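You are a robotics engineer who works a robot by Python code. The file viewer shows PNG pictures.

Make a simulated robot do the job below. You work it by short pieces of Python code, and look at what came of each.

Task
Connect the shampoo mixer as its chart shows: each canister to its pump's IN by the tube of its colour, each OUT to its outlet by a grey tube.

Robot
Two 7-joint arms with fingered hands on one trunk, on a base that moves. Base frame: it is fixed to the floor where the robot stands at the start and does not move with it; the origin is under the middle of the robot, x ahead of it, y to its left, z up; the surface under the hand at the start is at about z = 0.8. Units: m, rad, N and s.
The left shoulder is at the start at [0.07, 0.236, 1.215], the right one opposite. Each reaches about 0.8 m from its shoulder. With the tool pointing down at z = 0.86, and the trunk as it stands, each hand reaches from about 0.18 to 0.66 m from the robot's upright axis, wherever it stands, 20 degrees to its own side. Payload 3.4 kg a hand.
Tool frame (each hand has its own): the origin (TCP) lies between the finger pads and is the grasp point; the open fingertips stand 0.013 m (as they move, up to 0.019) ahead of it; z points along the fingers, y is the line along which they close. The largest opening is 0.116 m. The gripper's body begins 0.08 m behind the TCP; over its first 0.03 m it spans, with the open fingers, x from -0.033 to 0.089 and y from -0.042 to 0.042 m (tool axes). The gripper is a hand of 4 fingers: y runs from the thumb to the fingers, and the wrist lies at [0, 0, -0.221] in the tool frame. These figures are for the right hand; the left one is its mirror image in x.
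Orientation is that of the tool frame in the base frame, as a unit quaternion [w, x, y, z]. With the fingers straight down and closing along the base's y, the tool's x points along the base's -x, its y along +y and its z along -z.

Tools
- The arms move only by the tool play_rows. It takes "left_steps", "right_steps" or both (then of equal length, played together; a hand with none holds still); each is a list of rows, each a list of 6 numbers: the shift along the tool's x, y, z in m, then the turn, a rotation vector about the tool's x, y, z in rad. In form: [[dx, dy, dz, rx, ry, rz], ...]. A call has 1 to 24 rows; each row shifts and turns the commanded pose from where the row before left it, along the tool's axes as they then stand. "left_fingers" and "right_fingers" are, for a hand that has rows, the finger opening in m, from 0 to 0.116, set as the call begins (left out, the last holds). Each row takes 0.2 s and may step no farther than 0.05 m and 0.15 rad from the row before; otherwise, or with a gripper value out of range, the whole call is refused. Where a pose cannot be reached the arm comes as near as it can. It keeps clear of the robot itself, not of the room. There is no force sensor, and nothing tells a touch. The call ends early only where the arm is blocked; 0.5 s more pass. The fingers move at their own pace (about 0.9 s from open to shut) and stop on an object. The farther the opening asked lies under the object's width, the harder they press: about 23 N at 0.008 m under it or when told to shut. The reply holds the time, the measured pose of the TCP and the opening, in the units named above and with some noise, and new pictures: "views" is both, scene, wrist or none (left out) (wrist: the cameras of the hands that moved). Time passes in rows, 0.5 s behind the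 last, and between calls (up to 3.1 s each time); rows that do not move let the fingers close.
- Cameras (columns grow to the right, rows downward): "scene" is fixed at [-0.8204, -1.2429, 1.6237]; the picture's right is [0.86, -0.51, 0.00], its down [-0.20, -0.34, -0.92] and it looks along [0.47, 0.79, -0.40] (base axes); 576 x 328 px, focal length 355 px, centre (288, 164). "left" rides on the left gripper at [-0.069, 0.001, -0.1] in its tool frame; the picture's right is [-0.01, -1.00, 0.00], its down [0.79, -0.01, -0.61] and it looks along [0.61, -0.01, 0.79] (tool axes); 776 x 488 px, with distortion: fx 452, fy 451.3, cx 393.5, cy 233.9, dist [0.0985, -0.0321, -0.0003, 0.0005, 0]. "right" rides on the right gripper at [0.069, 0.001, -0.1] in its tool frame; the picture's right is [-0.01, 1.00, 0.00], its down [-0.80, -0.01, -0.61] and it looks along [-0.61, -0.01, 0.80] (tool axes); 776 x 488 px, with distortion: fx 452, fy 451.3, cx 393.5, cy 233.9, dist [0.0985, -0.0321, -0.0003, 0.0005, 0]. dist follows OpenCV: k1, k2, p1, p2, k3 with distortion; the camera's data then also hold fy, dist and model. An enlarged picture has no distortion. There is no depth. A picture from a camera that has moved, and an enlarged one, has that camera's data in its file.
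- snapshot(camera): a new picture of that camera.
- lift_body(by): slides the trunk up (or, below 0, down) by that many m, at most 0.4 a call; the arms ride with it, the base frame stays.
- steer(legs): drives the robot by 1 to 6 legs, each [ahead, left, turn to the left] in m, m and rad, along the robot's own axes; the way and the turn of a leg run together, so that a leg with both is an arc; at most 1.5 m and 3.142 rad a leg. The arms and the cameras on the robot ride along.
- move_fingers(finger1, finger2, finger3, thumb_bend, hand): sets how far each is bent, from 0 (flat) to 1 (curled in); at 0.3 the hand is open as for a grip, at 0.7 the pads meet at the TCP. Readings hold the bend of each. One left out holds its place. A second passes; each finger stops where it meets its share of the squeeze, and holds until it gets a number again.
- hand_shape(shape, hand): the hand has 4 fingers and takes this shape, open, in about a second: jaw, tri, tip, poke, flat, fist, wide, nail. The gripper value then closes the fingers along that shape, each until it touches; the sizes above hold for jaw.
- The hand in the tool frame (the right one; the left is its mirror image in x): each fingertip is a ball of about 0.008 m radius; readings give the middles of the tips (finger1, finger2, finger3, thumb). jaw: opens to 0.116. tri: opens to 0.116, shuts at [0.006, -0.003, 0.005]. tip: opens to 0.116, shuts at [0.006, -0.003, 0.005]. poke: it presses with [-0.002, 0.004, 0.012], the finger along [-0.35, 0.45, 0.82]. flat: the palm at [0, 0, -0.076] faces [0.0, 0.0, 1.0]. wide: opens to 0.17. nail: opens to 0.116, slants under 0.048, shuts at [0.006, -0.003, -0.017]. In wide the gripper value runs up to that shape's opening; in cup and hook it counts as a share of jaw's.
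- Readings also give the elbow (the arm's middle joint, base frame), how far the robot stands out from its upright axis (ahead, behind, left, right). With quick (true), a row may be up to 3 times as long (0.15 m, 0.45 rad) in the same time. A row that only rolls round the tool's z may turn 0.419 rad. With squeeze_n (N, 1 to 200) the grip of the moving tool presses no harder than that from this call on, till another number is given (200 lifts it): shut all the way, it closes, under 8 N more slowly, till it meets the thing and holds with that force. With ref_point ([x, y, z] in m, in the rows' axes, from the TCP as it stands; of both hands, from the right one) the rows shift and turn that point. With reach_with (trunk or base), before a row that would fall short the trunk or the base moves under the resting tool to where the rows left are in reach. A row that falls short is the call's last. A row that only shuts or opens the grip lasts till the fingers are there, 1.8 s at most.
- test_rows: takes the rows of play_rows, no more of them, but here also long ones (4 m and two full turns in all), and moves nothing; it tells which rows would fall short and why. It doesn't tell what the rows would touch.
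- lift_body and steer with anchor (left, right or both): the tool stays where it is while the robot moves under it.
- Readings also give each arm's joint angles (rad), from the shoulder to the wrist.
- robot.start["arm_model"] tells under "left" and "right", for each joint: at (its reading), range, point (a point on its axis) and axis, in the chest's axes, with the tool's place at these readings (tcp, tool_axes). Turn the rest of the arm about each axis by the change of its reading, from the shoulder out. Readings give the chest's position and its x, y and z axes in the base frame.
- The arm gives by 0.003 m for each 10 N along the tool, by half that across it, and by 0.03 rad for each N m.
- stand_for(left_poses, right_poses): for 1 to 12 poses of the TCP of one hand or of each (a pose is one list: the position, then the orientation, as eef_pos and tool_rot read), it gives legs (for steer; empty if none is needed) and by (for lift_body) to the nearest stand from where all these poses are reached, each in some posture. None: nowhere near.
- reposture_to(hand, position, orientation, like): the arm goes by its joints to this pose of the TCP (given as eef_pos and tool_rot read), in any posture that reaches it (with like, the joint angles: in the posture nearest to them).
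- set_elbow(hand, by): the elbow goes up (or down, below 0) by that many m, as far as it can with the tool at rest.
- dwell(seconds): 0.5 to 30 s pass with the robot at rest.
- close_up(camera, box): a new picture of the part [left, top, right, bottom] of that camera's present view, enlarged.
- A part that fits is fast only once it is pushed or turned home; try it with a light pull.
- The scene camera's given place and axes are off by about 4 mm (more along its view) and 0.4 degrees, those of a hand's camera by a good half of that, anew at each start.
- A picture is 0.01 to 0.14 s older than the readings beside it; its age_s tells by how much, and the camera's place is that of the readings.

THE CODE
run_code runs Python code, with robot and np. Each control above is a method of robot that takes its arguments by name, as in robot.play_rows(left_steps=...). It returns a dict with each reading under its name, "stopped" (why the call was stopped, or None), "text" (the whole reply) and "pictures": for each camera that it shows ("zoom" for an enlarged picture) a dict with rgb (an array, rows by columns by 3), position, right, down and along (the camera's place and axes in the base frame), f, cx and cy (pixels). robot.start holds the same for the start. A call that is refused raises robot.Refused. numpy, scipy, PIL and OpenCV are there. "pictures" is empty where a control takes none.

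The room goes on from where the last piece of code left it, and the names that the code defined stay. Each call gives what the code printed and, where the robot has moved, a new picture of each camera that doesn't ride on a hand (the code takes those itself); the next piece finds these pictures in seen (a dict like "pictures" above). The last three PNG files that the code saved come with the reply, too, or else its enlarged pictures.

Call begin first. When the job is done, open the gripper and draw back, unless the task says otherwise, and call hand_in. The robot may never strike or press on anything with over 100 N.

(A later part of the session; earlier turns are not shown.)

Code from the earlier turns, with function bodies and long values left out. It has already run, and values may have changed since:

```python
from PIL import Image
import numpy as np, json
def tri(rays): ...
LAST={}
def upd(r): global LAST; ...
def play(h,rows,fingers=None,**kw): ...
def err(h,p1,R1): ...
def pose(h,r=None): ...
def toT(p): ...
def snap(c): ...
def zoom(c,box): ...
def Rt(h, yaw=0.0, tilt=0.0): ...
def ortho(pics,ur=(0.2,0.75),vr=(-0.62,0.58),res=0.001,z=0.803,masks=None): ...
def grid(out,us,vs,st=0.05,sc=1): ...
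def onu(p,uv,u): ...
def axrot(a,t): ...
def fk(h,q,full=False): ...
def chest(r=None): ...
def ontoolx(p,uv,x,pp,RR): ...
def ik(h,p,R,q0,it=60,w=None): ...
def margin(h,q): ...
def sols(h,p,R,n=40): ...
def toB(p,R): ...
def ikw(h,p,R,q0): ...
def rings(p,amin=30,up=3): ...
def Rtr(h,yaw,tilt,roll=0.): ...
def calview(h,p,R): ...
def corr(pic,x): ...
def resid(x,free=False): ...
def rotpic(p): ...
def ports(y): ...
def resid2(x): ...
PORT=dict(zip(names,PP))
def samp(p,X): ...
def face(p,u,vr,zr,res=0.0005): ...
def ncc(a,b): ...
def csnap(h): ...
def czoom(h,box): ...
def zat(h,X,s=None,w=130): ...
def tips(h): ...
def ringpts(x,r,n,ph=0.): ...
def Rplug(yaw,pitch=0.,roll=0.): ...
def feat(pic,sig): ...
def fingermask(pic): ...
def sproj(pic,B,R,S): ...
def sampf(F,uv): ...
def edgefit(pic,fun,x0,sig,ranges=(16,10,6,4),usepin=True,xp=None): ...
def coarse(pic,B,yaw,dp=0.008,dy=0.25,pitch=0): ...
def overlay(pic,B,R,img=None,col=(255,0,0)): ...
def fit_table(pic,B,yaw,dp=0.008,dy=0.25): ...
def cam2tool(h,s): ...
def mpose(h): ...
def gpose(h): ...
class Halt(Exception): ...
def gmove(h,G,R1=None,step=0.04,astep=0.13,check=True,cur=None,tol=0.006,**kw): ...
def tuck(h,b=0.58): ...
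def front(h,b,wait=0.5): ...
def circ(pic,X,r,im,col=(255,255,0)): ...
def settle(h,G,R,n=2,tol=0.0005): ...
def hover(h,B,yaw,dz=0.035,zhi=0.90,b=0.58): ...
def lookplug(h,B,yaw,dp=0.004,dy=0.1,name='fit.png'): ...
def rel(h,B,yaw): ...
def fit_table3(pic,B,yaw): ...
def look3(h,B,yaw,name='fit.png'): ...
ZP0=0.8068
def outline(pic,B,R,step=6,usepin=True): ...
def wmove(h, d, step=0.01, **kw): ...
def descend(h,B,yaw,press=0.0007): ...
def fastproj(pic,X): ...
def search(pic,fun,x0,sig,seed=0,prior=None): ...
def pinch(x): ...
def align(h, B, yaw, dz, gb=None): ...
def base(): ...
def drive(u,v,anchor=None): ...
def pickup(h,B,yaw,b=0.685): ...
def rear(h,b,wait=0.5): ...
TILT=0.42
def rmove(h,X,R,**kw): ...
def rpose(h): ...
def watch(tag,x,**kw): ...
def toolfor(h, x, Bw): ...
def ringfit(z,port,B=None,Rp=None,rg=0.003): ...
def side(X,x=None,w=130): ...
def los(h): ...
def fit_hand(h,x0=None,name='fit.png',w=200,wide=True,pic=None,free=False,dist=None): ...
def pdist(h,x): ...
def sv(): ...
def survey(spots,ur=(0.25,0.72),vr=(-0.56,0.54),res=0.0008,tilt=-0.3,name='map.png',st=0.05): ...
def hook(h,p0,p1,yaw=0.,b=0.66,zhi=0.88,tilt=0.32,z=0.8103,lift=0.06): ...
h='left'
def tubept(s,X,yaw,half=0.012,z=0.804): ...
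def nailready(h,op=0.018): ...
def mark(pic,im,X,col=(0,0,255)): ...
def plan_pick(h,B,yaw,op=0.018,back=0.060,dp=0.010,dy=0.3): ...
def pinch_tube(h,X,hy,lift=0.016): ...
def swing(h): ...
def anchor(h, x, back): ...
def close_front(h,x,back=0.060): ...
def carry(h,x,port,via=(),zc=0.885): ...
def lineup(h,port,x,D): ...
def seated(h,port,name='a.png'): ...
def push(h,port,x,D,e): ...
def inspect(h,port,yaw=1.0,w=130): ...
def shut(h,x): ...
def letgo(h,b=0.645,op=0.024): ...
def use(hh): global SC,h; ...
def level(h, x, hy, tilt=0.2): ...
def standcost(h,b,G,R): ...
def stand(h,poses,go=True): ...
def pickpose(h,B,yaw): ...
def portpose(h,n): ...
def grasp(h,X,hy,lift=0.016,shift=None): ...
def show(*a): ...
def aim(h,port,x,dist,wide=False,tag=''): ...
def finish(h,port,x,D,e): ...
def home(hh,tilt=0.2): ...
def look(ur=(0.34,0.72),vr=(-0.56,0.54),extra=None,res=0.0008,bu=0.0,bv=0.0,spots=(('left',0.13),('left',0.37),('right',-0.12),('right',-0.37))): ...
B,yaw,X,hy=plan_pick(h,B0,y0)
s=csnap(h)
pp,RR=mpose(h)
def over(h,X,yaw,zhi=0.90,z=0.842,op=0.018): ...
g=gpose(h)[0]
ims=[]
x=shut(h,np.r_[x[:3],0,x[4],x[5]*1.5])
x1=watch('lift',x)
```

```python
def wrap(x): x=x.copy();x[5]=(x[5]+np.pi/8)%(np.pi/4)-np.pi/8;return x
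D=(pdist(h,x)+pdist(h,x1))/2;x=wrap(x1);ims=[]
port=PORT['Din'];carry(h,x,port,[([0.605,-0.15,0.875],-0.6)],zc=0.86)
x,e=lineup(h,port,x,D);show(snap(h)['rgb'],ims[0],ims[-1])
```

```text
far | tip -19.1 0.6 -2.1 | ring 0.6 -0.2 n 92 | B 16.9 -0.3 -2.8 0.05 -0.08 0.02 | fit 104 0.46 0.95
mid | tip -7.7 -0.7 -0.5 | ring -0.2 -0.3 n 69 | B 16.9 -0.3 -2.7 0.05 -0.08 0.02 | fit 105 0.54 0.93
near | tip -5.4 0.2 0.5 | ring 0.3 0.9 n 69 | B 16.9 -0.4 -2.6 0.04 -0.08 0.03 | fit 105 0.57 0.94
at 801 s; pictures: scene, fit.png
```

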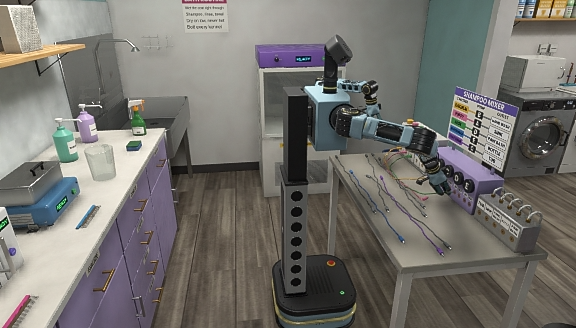

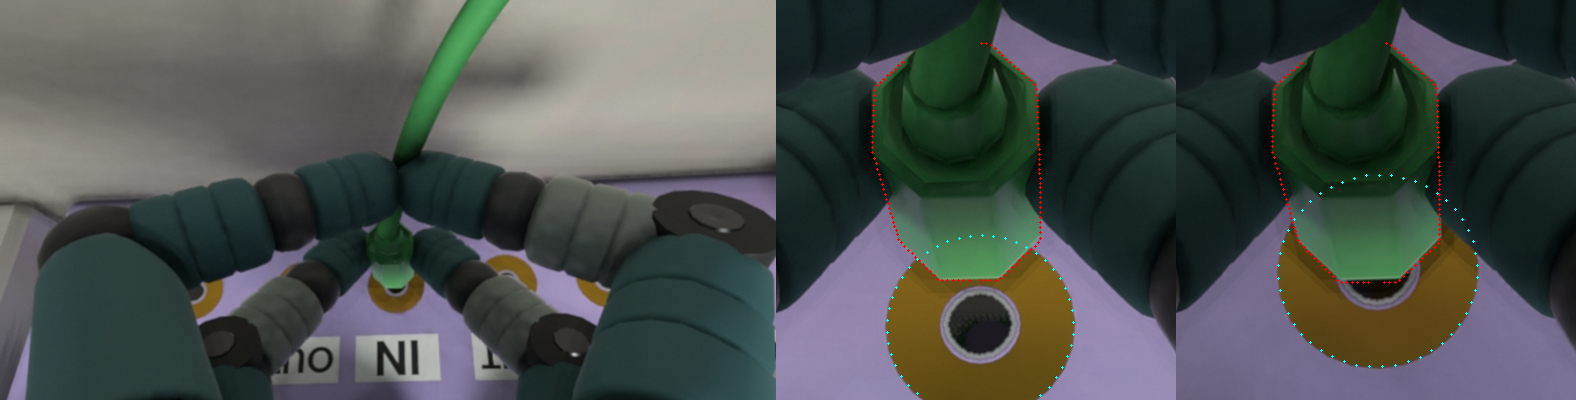

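```python
ims=[];z=finish(h,port,x,D,e);z2=snap(h)['rgb'][:400]
P=look(extra=np.hstack([z,z2]))
```

```text
in 4 | tip 3.4 0.1 0.8 | ring 0.1 0.5 n 58 | B 16.9 -0.2 -2.6 0.06 -0.07 0.03 | fit 102 0.53 1.00
in 9 | tip 7.9 0.1 0.6 | ring -0.0 1.4 n 52 | B 16.8 -0.7 -2.7 0.04 -0.07 0.03 | fit 95 0.56 0.97
in 15 | tip 10.0 0.1 0.8 | ring -0.1 0.7 n 50 | B 16.8 -0.8 -2.5 0.04 -0.05 0.03 | fit 81 0.43 0.99
in 19 | tip 15.1 -0.1 0.4 | ring -0.5 0.0 n 45 | B 16.8 -0.8 -2.6 0.05 -0.05 0.03 | fit 84 0.25 1.00
in 22 | tip 16.0 -0.6 -0.3 | ring -1.0 0.1 n 44 | B 16.8 -1.0 -3.0 0.02 -0.08 0.01 | fit 98 0.50 0.90
pull | tip 14.9 -0.1 0.4 | ring 2.1 1.0 n 46 | B 16.8 -0.6 -2.6 0.05 -0.06 0.02 | fit 82 0.36 1.00
home | tip 16.4 -0.1 0.1 | ring 0.6 0.5 n 43 | B 16.5 -0.8 -3.0 0.05 -0.05 0.03 | fit 80 0.25 0.99
in: True
open 0 [ 0.0201 -0.0173  0.0203 -0.0174 -0.0201 -0.0168 -0.0195 -0.0179]
at 828 s; pictures: scene, a.png, map.png
```

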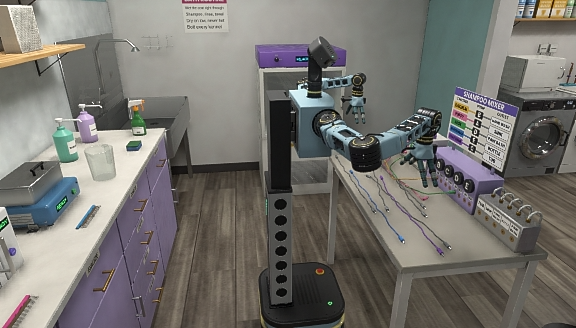

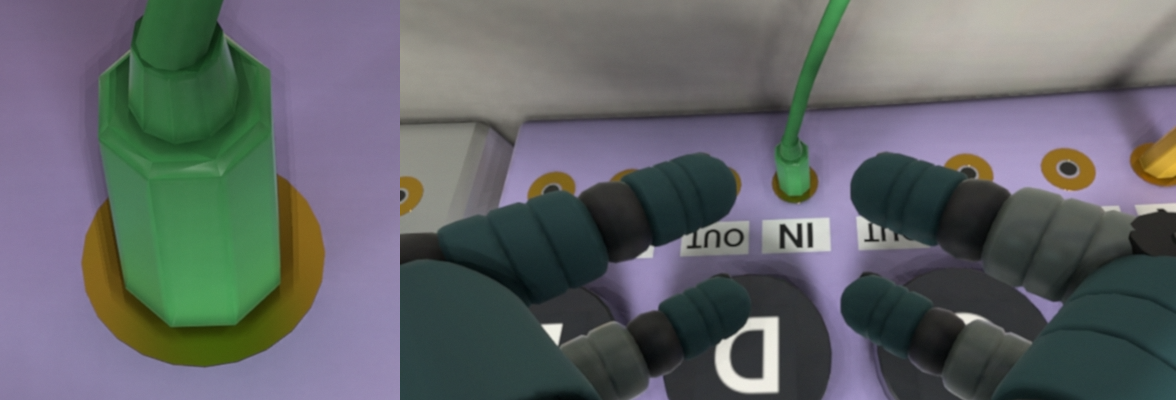

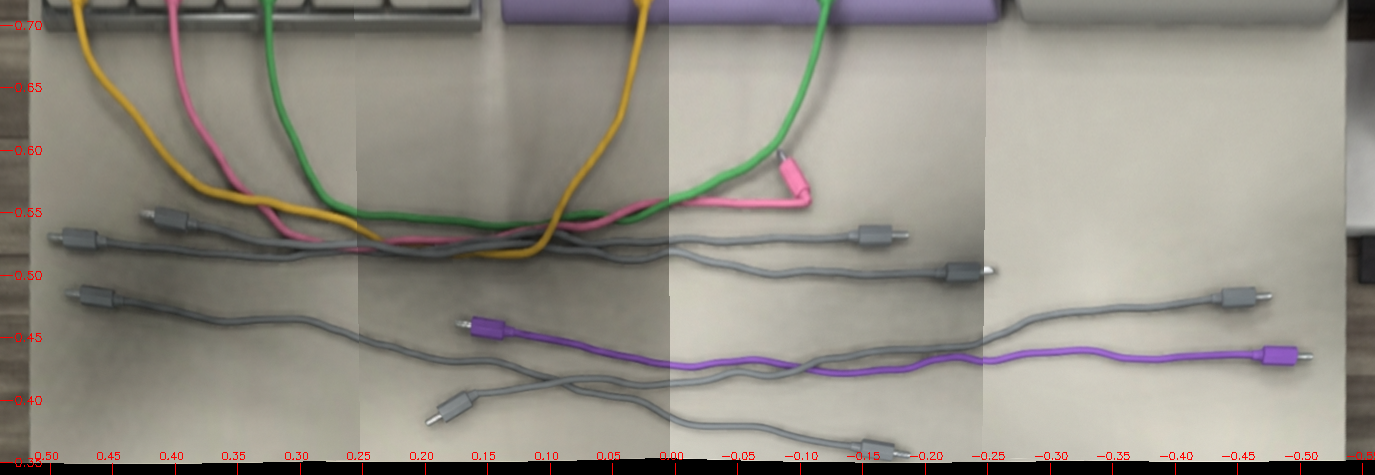

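```python
def prep(hh,B0,y0,n=None,op=0.018,**kw):
    use(hh)
    for k in ('left','right'): home(k)
    stand(hh,[pickpose(hh,B0,y0)]+([portpose(hh,n)] if n else []))
    gmove(hh,[min(B0[0],0.55),B0[1]-0.05*np.sin(y0),0.97],Rt(hh,y0/2,0.35))
    return plan_pick(hh,B0,y0,op=op,**kw)
B,yaw,X,hy=prep('right',[0.532,-0.173],-1.58,'pawbath',op=0.012);print(LAST['right_joint angles'],X)
```

```text
stand [0.27 0.1  0.02] now 0.893
[0.1018 0.0134 0.0033]
plug [ 0.5299 -0.1736  0.8068] -1.557 [134.     1.02   0.92] tube offset -0.0002 0.089 hand yaw -1.552
[1.398, 0.407, -1.908, 1.62, 1.26, -1.58, 1.311] [ 0.5289 -0.1137  0.804 ]
at 841 s; pictures: scene, fit.png
```

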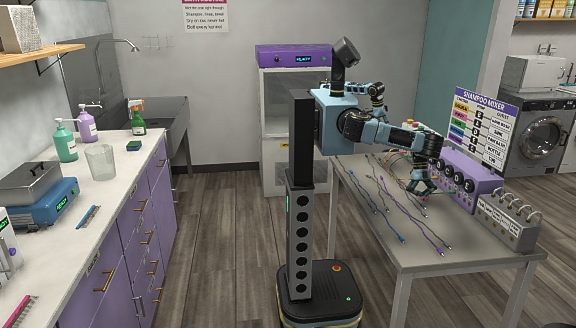

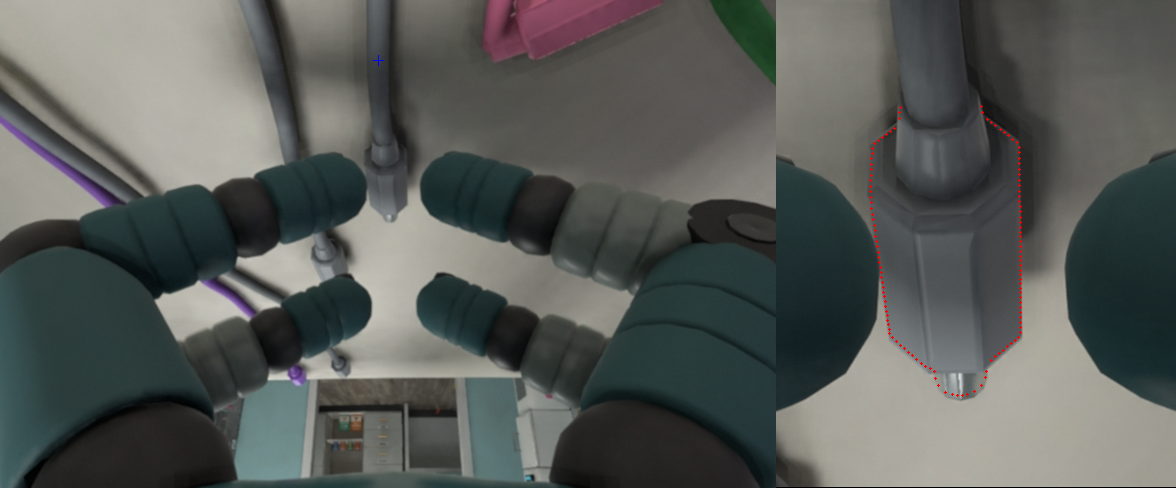

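```python
ims=[];x=grasp(h,X,hy);show(snap(h)['rgb'],*ims)
```

```text
down [ 0.5 -0.   5.1] [ 0.0131 -0.0182 -0.0128 -0.0176]
rear gap 12.7 front gap 9.4 [ 0.5294 -0.1132  0.8231]
front [-0.0194  0.0447  0.0041 -0.0187 -0.044   0.0041]
hang [14.6 -4.8 -3.5] [-0.117 -0.126 -0.08 ] axis at pinch [-3.  -1.6] [141.     0.04   0.99]
at 850 s; pictures: scene, fit.png
```

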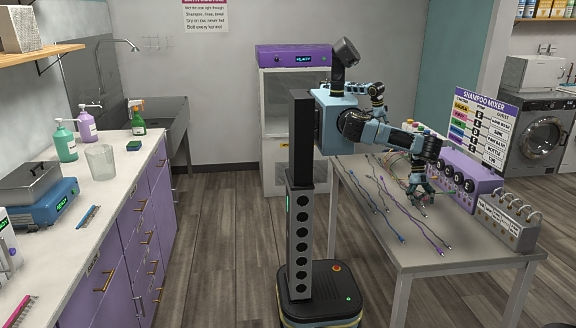

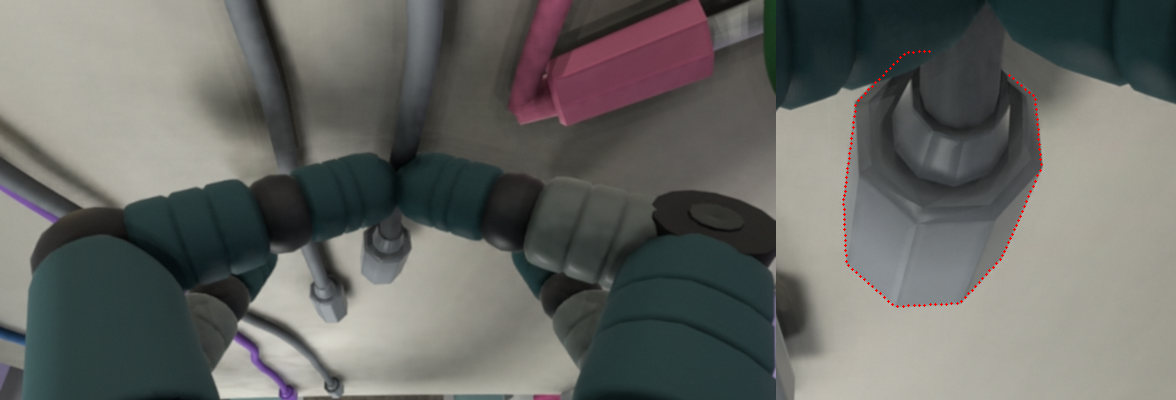

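```python
ims=[];x=shut(h,np.r_[x[:3],0,x[4:]]);D=pdist(h,x)
wmove(h,[0,0,0.025],0.008)
print(drive(0.06,-0.16));
upd(robot.hand_shape(shape='wide',hand='left'));gmove('left',[0.44,0.16,1.04],Rt('left',0,0.0))
def peek(hh,ur=(0.40,0.70),vr=(-0.2,0.5),res=0.0007):
    o,us,vs=ortho([csnap(hh)],ur=ur,vr=vr,z=0.805,res=res);return grid(o,us,vs)
m1=peek('left')
gmove(h,[0.54,-0.47,0.87],Rt(h,-1.55,TILT),step=0.012);m2=peek('left')
Image.fromarray(np.vstack([m1,m2])).save('map.png');x1=watch('pulling',x)
```

```text
shut 853.8 B [14.8 -0.8 -3.4] ypr [-0.022 -0.159 -0.032] axis at pinch [-0.4 -1.1] [83.    0.02  0.98] [ 0.0117  0.0043 -0.0132  0.0056]
rear gap 12.7
[ 0.0536 -0.1598 -0.0027]
pulling 862.7 B [14.3 -0.8 -3.1] ypr [-0.025 -0.117 -0.038] axis at pinch [-0.4 -1.4] [90.    0.03  1.  ] [ 0.0117  0.0043 -0.0132  0.0056]
at 863 s; pictures: scene, map.png
```

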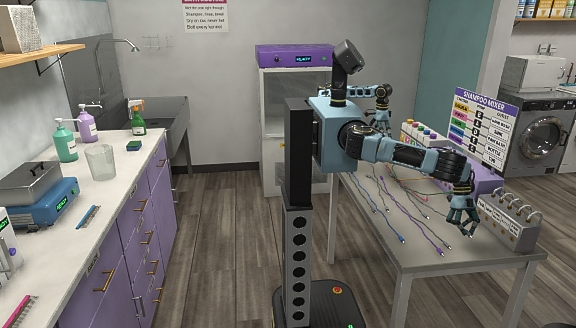

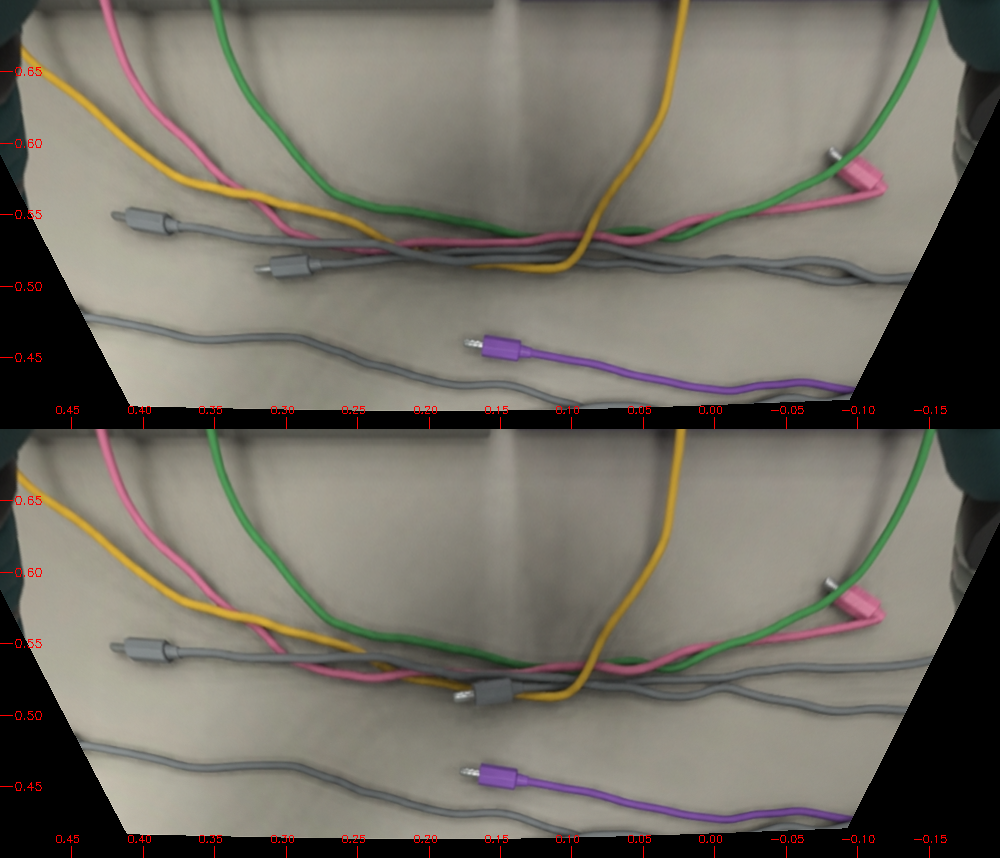

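```python
gmove('left',[0.44,0.08,1.04],Rt('left',0,0.0))
gmove(h,[0.54,-0.55,0.89],Rt(h,-1.55,TILT),step=0.008);m1=peek('left',vr=(-0.25,0.35))
gmove(h,[0.54,-0.62,0.93],Rt(h,-1.55,TILT),step=0.008);m2=peek('left',vr=(-0.25,0.35))
Image.fromarray(np.vstack([m1,m2])).save('map.png');x1=watch('pulling',x)
```

```text
pulling 869.0 B [14.9 -0.8 -3.3] ypr [-0.022 -0.117 -0.03 ] axis at pinch [-0.5 -1.6] [85.    0.02  1.  ] [ 0.0117  0.0043 -0.0132  0.0056]
at 869 s; pictures: scene, map.png
```

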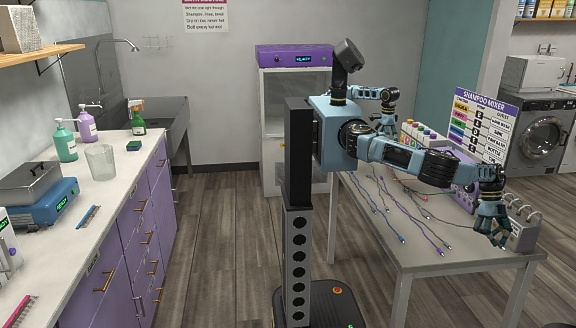

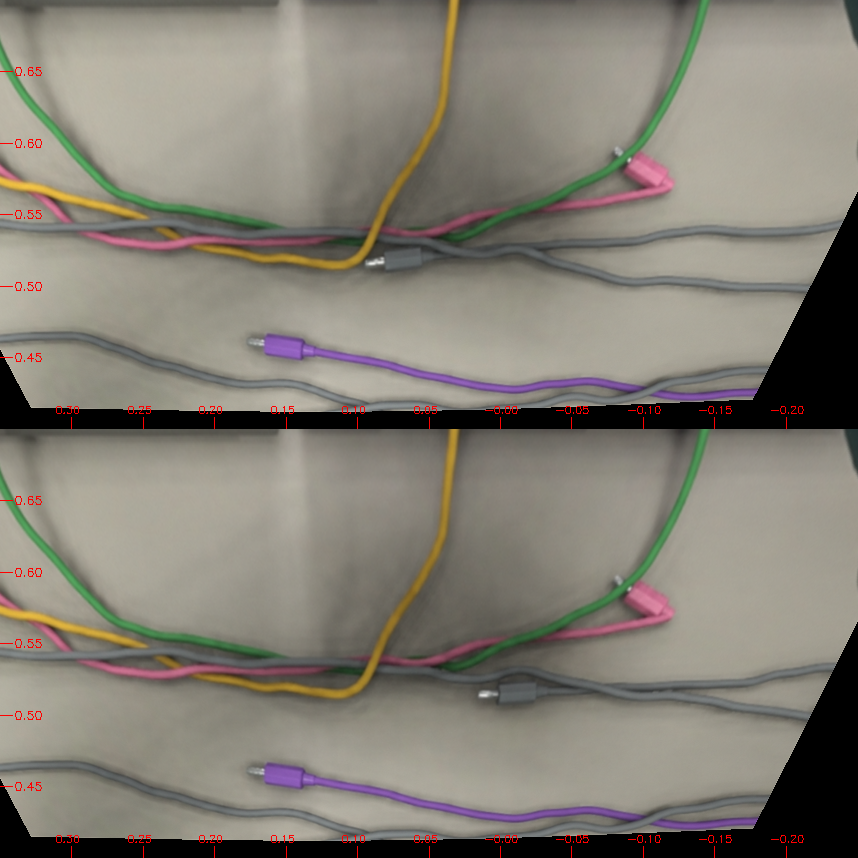

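```python
ims=[];x=x1;port=PORT['pawbath']
carry(h,x,port,[([0.60,-0.57,0.90],-0.8)]);x,e=lineup(h,port,x,D);show(snap(h)['rgb'],ims[0],ims[-1])
```

```text
far | tip -15.8 1.7 -2.6 | ring -0.3 0.1 n 85 | B 14.8 -0.7 -3.2 0.00 -0.13 -0.04 | fit 84 0.44 0.82
mid | tip -11.3 -1.0 0.4 | ring -0.1 -1.3 n 66 | B 14.9 -0.7 -3.2 -0.02 -0.15 0.00 | fit 73 0.45 0.96
near | tip -3.6 0.3 -0.3 | ring 1.0 0.3 n 59 | B 14.9 -0.7 -3.2 -0.02 -0.14 -0.01 | fit 72 0.42 0.92
at 880 s; pictures: scene, fit.png
```

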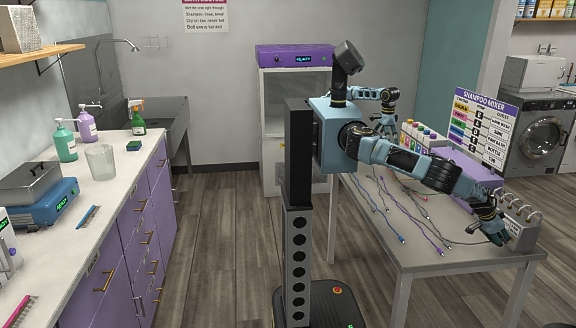

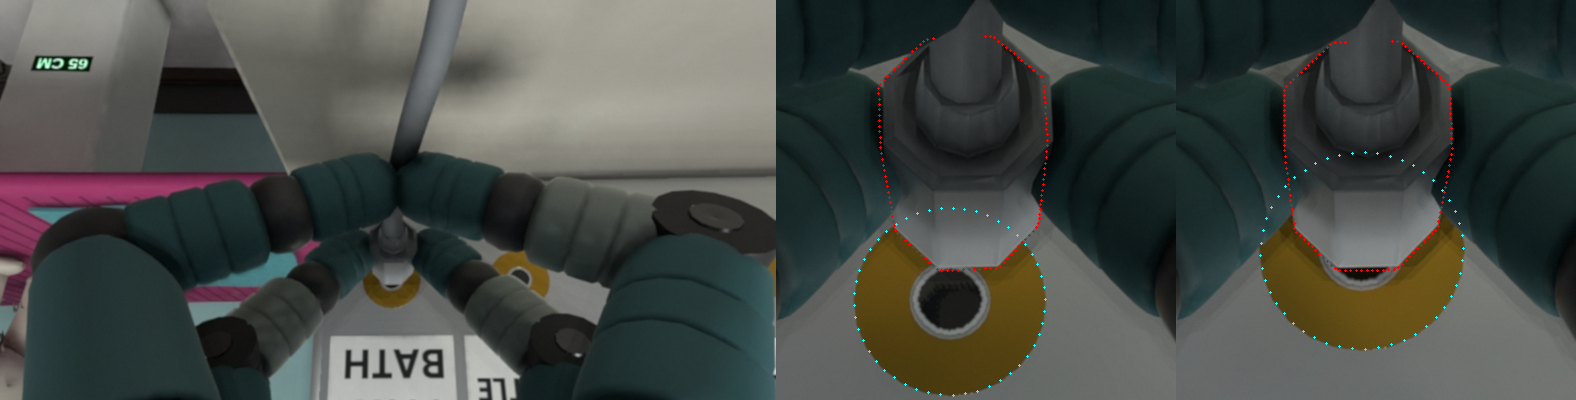

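```python
ims=[];z=finish(h,port,x,D,e);z2=snap(h)['rgb'][:400]
P=look(extra=np.hstack([z,z2]))
```

```text
in 4 | tip 3.3 0.0 0.2 | ring -1.6 0.3 n 50 | B 14.9 -0.9 -3.3 -0.02 -0.15 -0.01 | fit 74 0.12 1.00
in 9 | tip 6.8 -0.0 0.4 | ring -0.2 1.6 n 47 | B 14.9 -1.1 -3.0 -0.03 -0.13 -0.01 | fit 72 0.37 1.00
in 15 | tip 10.3 0.0 0.1 | ring -0.9 0.8 n 44 | B 14.8 -0.7 -3.3 -0.01 -0.14 -0.01 | fit 69 0.48 1.00
in 19 | tip 15.6 0.0 -0.2 | ring 0.1 0.5 n 41 | B 14.9 -0.5 -3.2 0.00 -0.13 -0.01 | fit 69 0.48 1.00
in 22 | tip 15.0 -0.4 -0.4 | ring -0.7 -0.1 n 41 | B 14.9 -0.7 -3.3 -0.02 -0.15 -0.01 | fit 83 0.53 0.98
pull | tip 13.6 -0.4 -0.2 | ring -0.2 0.7 n 41 | B 15.0 -1.0 -3.1 -0.03 -0.17 -0.02 | fit 89 0.54 0.98
home | tip 14.9 -0.4 -0.4 | ring -0.1 0.4 n 40 | B 14.8 -0.7 -3.5 -0.02 -0.16 -0.01 | fit 81 0.49 0.96
in: True
open 0 [ 0.0203 -0.0184  0.0199 -0.0166 -0.0202 -0.0165 -0.0211 -0.0174]
at 907 s; pictures: scene, a.png, map.png
```

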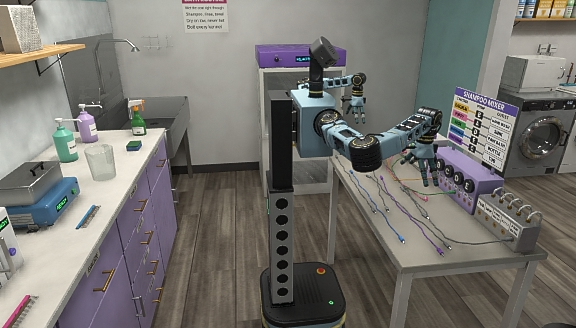

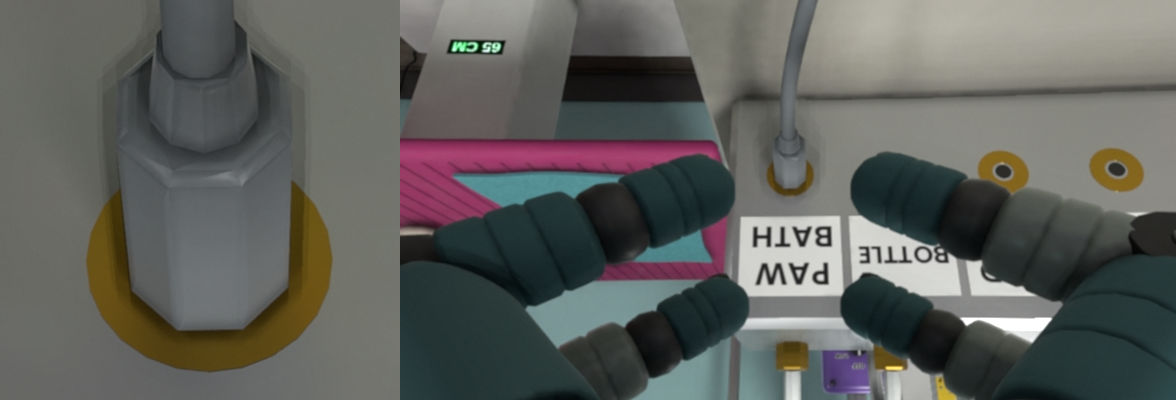

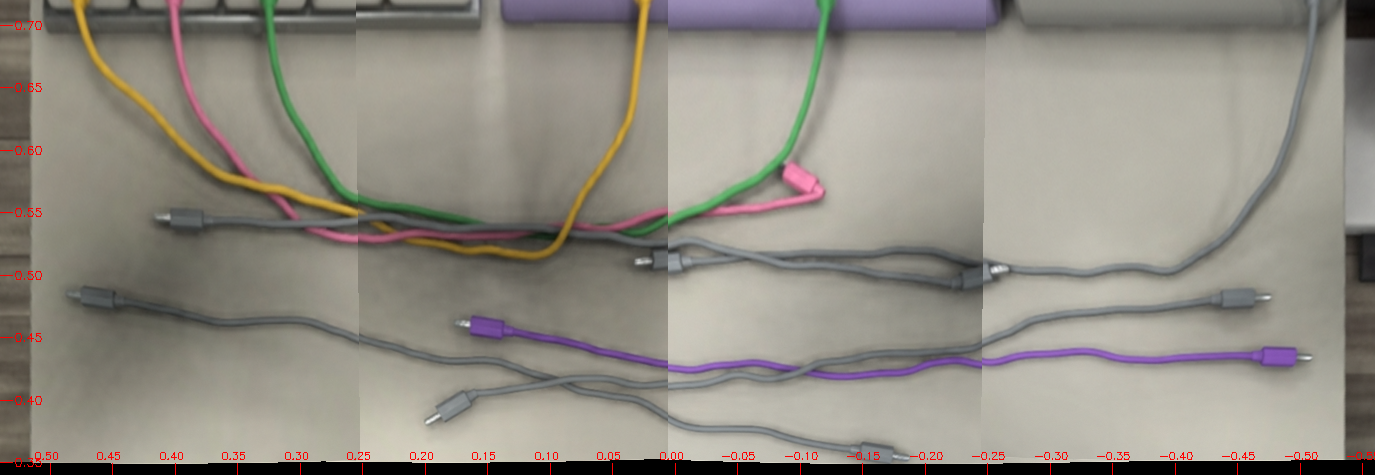

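```python
B,yaw,X,hy=prep('left',[0.546,0.398],1.53,'Aout',op=0.012);print(LAST['left_joint angles'],X)
```

```text
stand [ 0.003  0.02  -0.06 ] now 0.396
[ 0.0201 -0.0584 -0.0027]
plug [0.5466 0.4036 0.8068] 1.506 [136.     0.11   1.  ] tube offset 0.0008 0.097 hand yaw 1.488
[1.166, 0.906, -1.525, 1.335, 0.998, -1.435, 0.504] [0.5419 0.3438 0.804 ]
at 920 s; pictures: scene, fit.png
```

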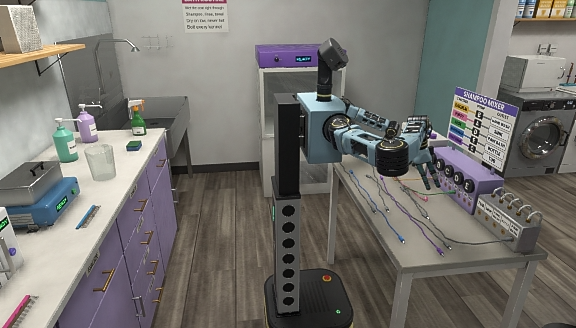

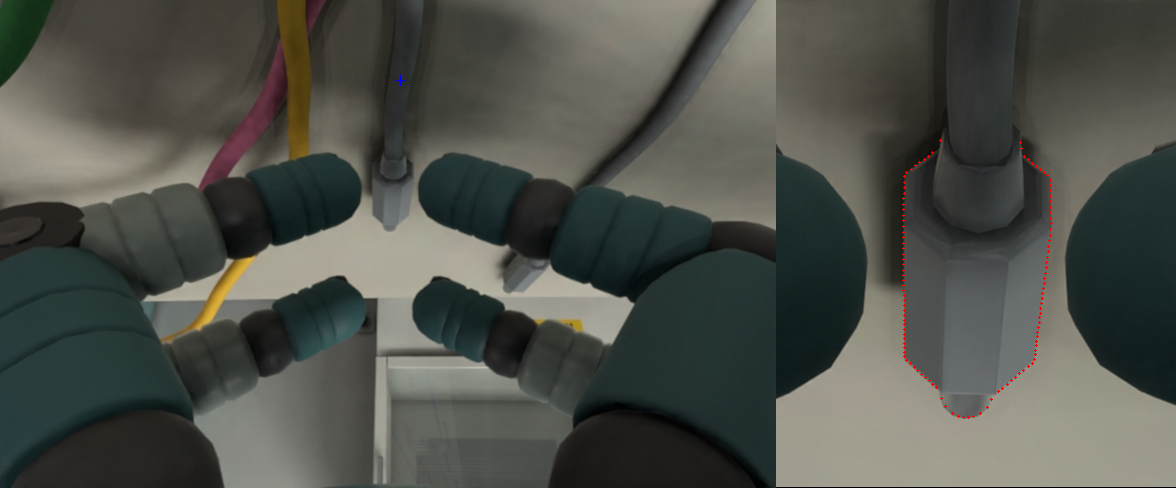

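```python
ims=[];x=grasp(h,X,hy,shift=[-0.022,-0.005,0]);show(snap(h)['rgb'],*ims)
```

```text
down [-0.9 -0.8  5.9] [ 0.0142 -0.0176 -0.0141 -0.0171]
rear gap 16.6 front gap 10.9 [0.5396 0.345  0.8222]
front [ 0.0185  0.0441  0.0056  0.0189 -0.0444  0.0037]
hang [ 13.5   6.1 -16.2] [ 0.    -0.406  0.074] axis at pinch [  6.1 -10.4] [71.    0.68  0.99]
at 930 s; pictures: scene, fit.png
```

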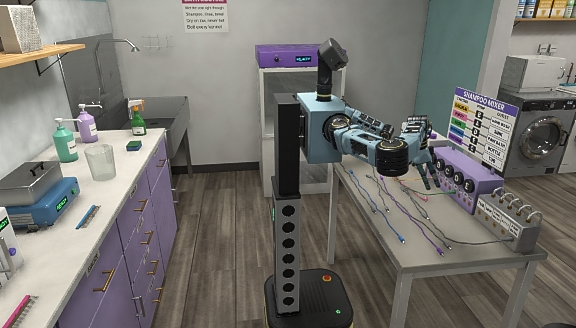

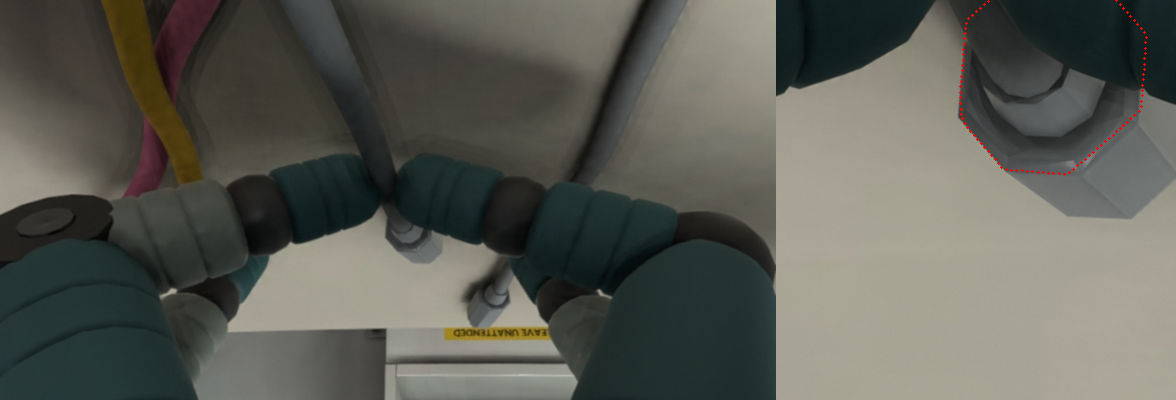

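```python
def bestfit(h,tag,starts):
    c=[]
    for x0 in starts:
        x,q,im,z=fit_hand(h,x0,name=None,free=True,pic=c[0][3] if c else None,w=230);c.append((x,q,im,z))
    x,q,im,z=max(c,key=lambda t:t[1][0]*t[1][2]/(1+t[1][1]));ims.append(im[40:440,190:590]);x=wrap(x)
    print(tag,np.round(x[:3]*1000,1),np.round(x[3:],3),'axis at pinch',np.round(pinch(x)[1:]*1000,1),np.round(q,2),'Gz',round(gpose(h)[0][2],4));return x
ims=[];x=bestfit(h,'hang',[[0.016,0.011,-0.010,0.2,-0.25,0]])
g=gpose(h)[0];gmove(h,np.r_[g[:2],0.8135],Rt(h,hy,0.2),step=0.004,astep=0.05);front(h,0.57,0.6)
x=bestfit(h,'tilted',[[0.016,0.010,-0.005,0.2,-0.15,0]]);show(snap(h)['rgb'],*ims)
```

```text
hang [ 15.3  11.8 -12.5] [ 0.261 -0.278  0.156] axis at pinch [ 7.7 -8. ] [89.    0.02  1.  ] Gz 0.8193
tilted [15.5 12.8 -2. ] [ 0.199 -0.082 -0.259] axis at pinch [ 9.6 -0.7] [119.     0.05   1.  ] Gz 0.813
at 933 s; pictures: scene, fit.png
```

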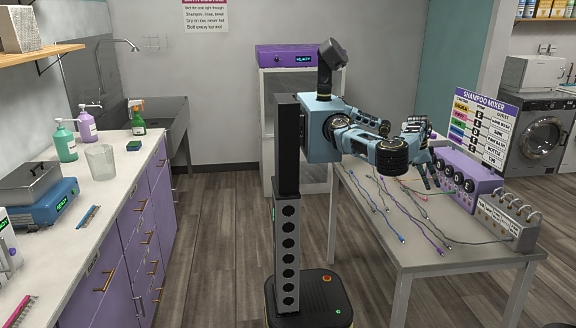

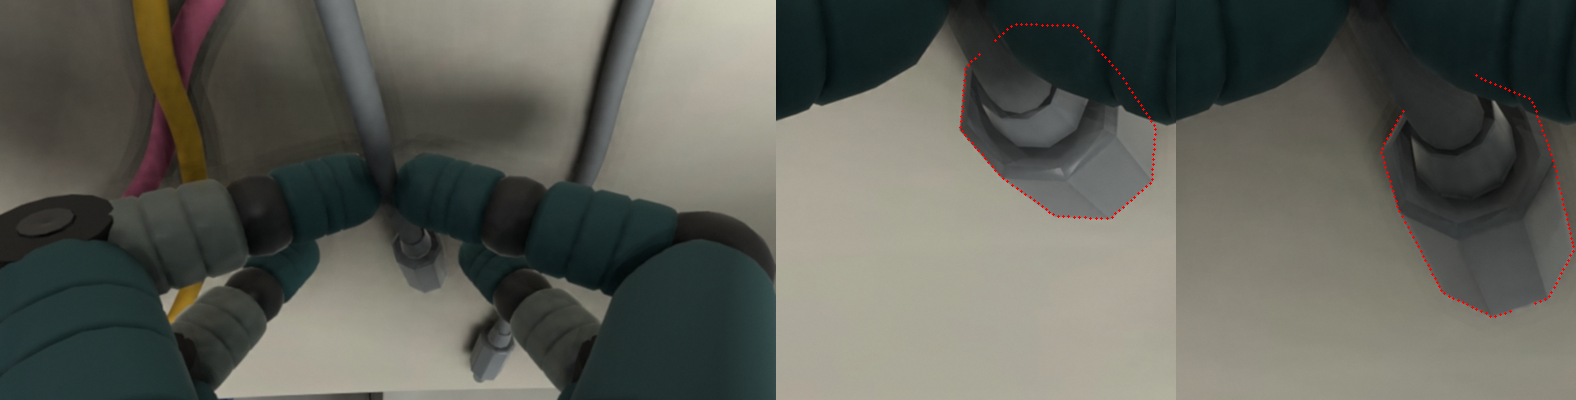

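```python
ims=[];wmove(h,0.006*Rplug(hy)[:,1],0.003);x=shut(h,np.r_[x[:3],0,x[4:]]);wmove(h,[0,0,0.02],0.007);x1=wrap(watch('lift',x));D=(pdist(h,x)+pdist(h,x1))/2;x=x1
port=PORT['Aout'];carry(h,x,port,[([0.58,0.31,0.89],1.0),([0.61,0.19,0.89],0.4)],zc=0.88)
x,e=lineup(h,port,x,D);show(snap(h)['rgb'],ims[1],ims[-1])
```

```text
shut 938.0 B [16.  -0.2 -3. ] ypr [-0.061 -0.112  0.028] axis at pinch [ 0.8 -1.2] [91.    0.03  1.  ] [ 0.0123  0.0064 -0.0141  0.0063]
rear gap 17.8
lift 939.2 B [16.4 -0.2 -3.5] ypr [-0.048 -0.149  0.035] axis at pinch [ 0.6 -1.1] [112.     0.14   0.96] [ 0.0123  0.0064 -0.0141  0.0063]
far | tip -16.3 -0.4 1.3 | ring -0.6 -0.6 n 74 | B 16.3 0.2 -2.8 -0.03 -0.09 0.04 | fit 86 0.45 0.98
mid | tip -7.6 -0.2 -0.2 | ring -0.2 0.5 n 75 | B 16.3 0.3 -2.8 -0.03 -0.10 0.02 | fit 87 0.05 0.95
near | tip -5.8 -0.2 0.7 | ring 0.3 -0.3 n 69 | B 16.3 0.3 -2.8 -0.03 -0.09 0.03 | fit 88 0.08 0.98
near | tip -4.9 0.4 -0.4 | ring 0.6 -0.2 n 70 | B 16.2 0.3 -2.8 -0.03 -0.09 0.03 | fit 89 0.07 0.97
at 956 s; pictures: scene, fit.png
```

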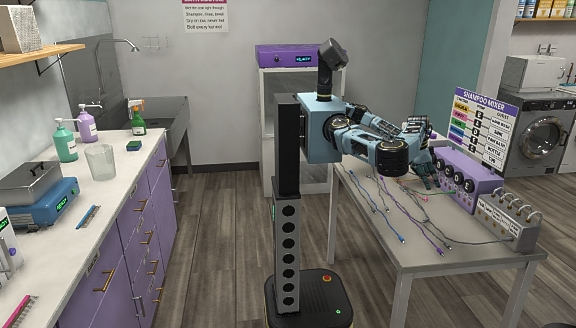

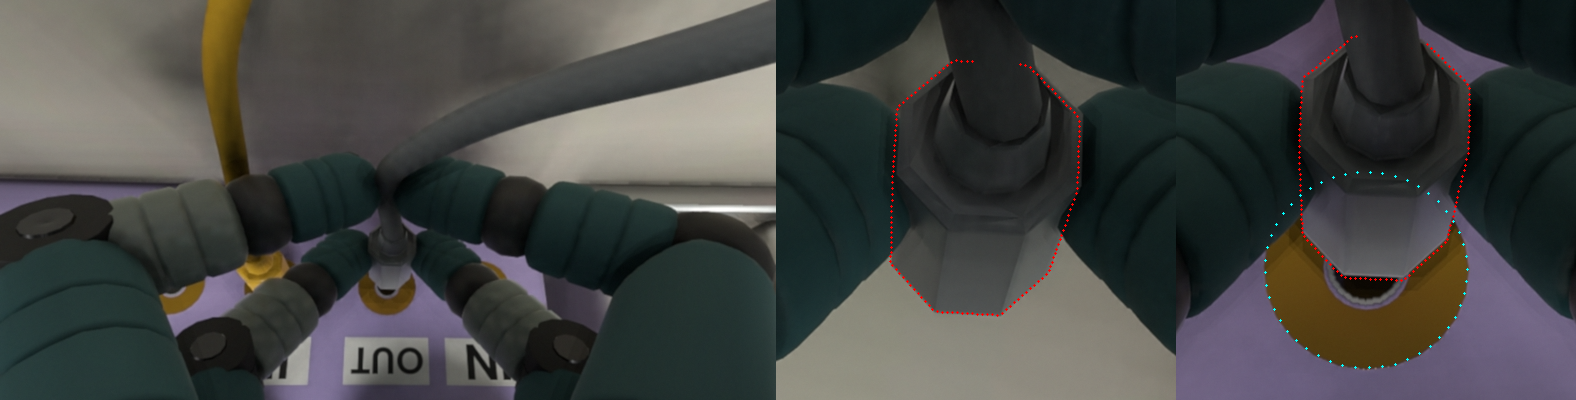

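```python
ims=[];z=finish(h,port,x,D,e);z2=snap(h)['rgb'][:400]
P=look(extra=np.hstack([z,z2]))
```

```text
in 4 | tip 2.8 0.0 0.7 | ring 0.1 -0.8 n 58 | B 16.3 -0.0 -2.4 -0.04 -0.07 0.02 | fit 83 0.43 0.95
in 9 | tip 8.2 0.1 0.5 | ring 0.6 -0.0 n 52 | B 16.3 0.1 -2.5 -0.04 -0.06 0.02 | fit 85 0.06 1.00
in 15 | tip 10.2 0.1 0.7 | ring 0.3 -1.2 n 50 | B 16.2 0.2 -2.4 -0.04 -0.04 0.02 | fit 98 0.06 1.00
in 19 | tip 13.4 -0.0 0.9 | ring -0.0 -0.1 n 44 | B 16.1 0.2 -2.6 -0.04 -0.05 0.01 | fit 104 0.26 0.99
in 22 | tip 15.2 0.1 0.4 | ring 0.4 -0.7 n 43 | B 16.0 0.4 -2.8 -0.03 -0.05 0.01 | fit 103 0.47 1.00
pull | tip 12.4 0.0 1.0 | ring -0.1 -0.2 n 47 | B 16.4 0.3 -2.2 -0.03 -0.06 0.02 | fit 94 0.03 1.00
home | tip 15.1 0.1 0.4 | ring -0.2 -0.3 n 45 | B 16.1 0.3 -2.7 -0.03 -0.05 0.02 | fit 106 0.45 0.99
in: True
open 0 [ 0.021  -0.0165  0.0198 -0.0176 -0.0212 -0.0166 -0.0208 -0.0172]
at 983 s; pictures: scene, a.png, map.png
```

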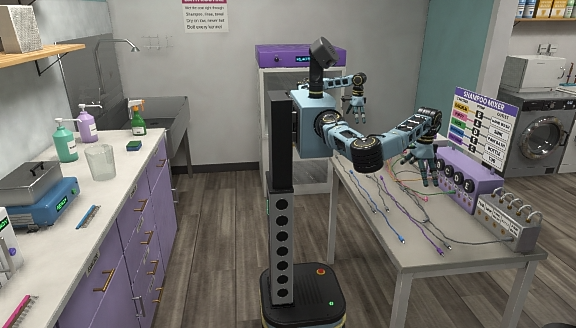

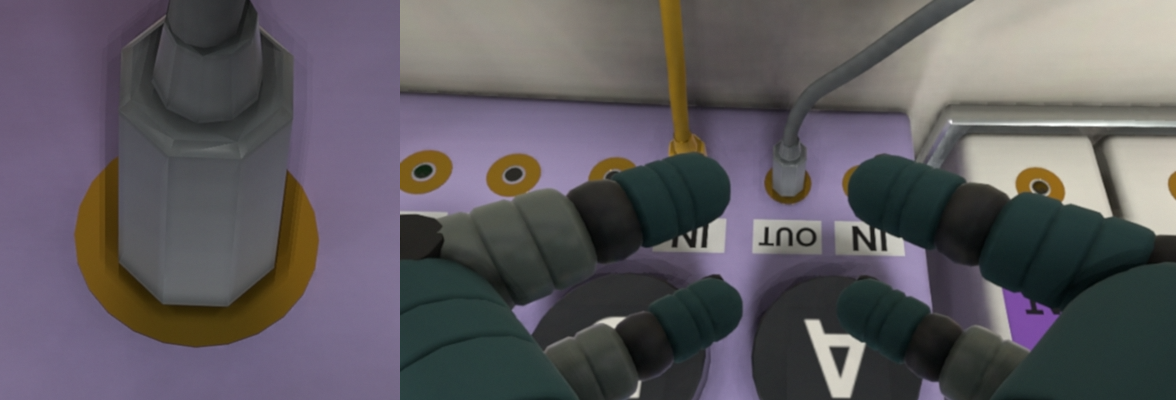

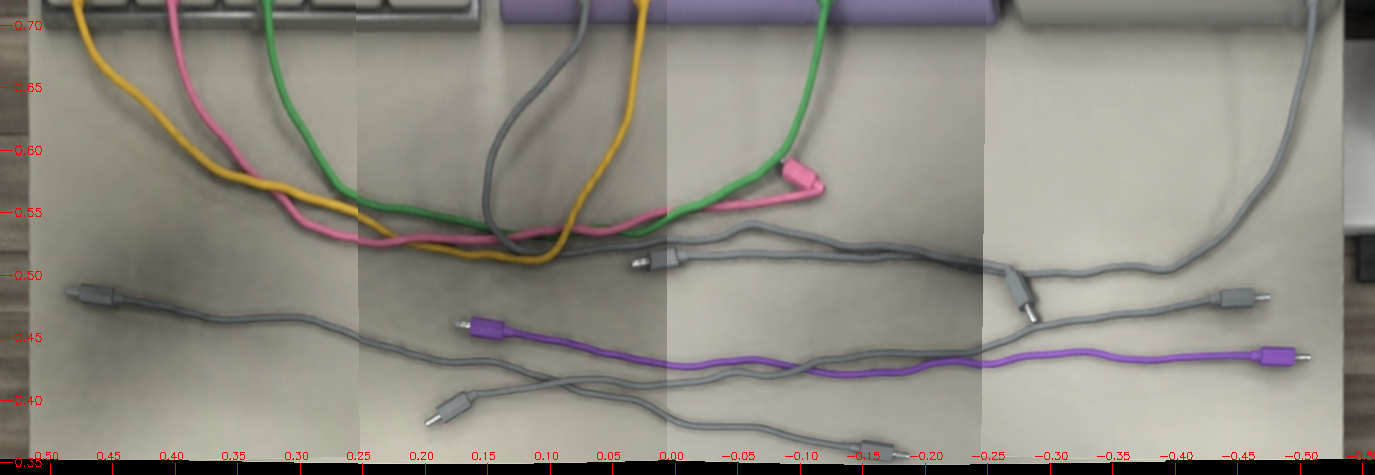

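```python
use('right');home('left');print(drive(0.04,-0.08))
X=np.array([0.483,-0.277,ZP0]);over(h,X,0.15,op=0.024,z=0.86)
rmove(h,[0.44,-0.28,0.875],Rt(h,0.15,0.25));s=csnap(h)
o,us,vs=ortho([s],ur=(0.43,0.55),vr=(-0.36,-0.18),z=0.806,res=0.00025);Image.fromarray(np.hstack([s['rgb'][:480],grid(o,us,vs,0.01)[:480]])).save('map.png')
```

```text
[ 0.0395 -0.0814  0.0063]
at 995 s; pictures: scene, map.png
```

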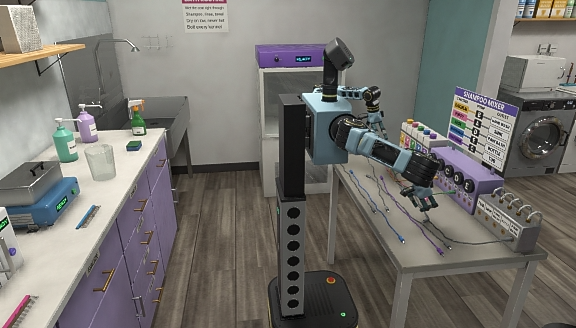

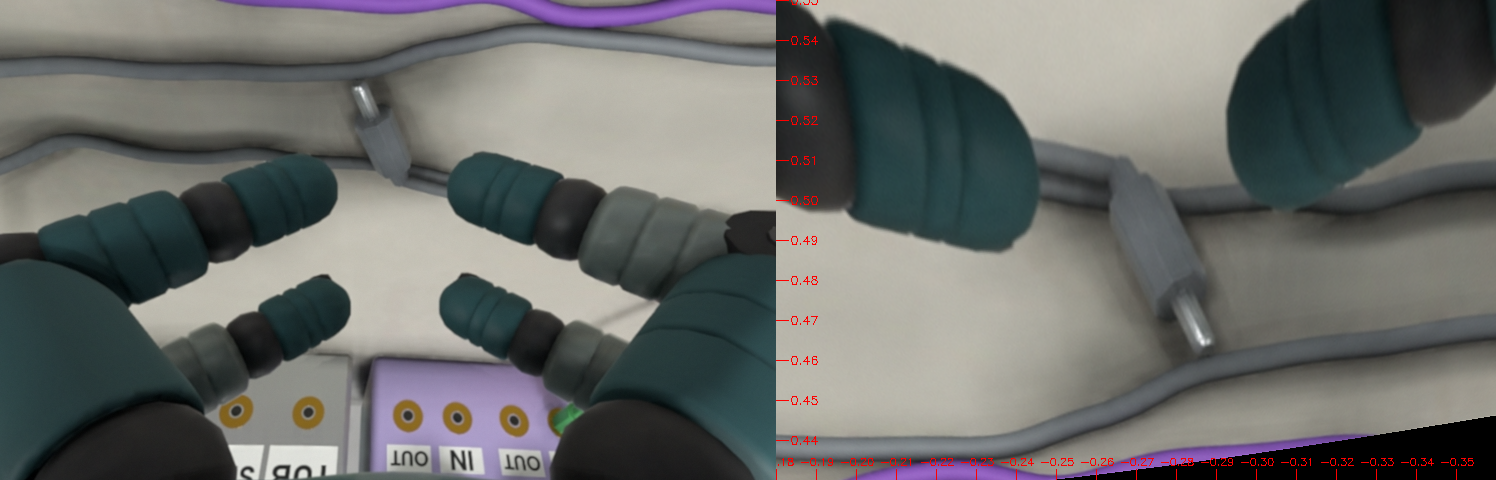

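```python
X=np.array([0.4815,-0.278,ZP0]);over(h,X,0.3,op=0.024)
def pinch_any(h,X,hy,op,lift=0.025,fingers=0.0,sq=200):
    R=Rt(h,hy,TILT)
    rmove(h,[X[0],X[1],0.825],R,step=0.02);rmove(h,[X[0],X[1],0.8125],R);upd(robot.dwell(seconds=0.5))
    g=rpose(h)[0];wmove(h,[0,0,0.8072-g[2]],0.002)
    play(h,[[0]*6]*6,fingers=fingers,squeeze_n=sq)
    wmove(h,[0,0,lift],0.005);T=tips(h);print('rear gap',round((T[0,1]-T[3,1])*1000,1))
pinch_any(h,X,0.3,0.024,fingers=0.004);a1=snap(h)['rgb']
rmove(h,[0.53,-0.28,0.835],Rt(h,0.8,TILT),step=0.01,astep=0.06)
rmove(h,[0.585,-0.285,0.83],Rt(h,1.35,TILT),step=0.01,astep=0.06);print(LAST['right_joint angles'])
rmove(h,[0.585,-0.285,0.8105],Rt(h,1.35,TILT),step=0.005);play(h,[[0]*6]*5,fingers=0.026);wmove(h,[-0.01,0,0.05],0.015)
show(a1,snap(h)['rgb'])
```

```text
rear gap 25.3
[1.302, 0.749, -1.778, 1.307, 1.845, -0.864, -2.52]
at 1014 s; pictures: scene, fit.png
```

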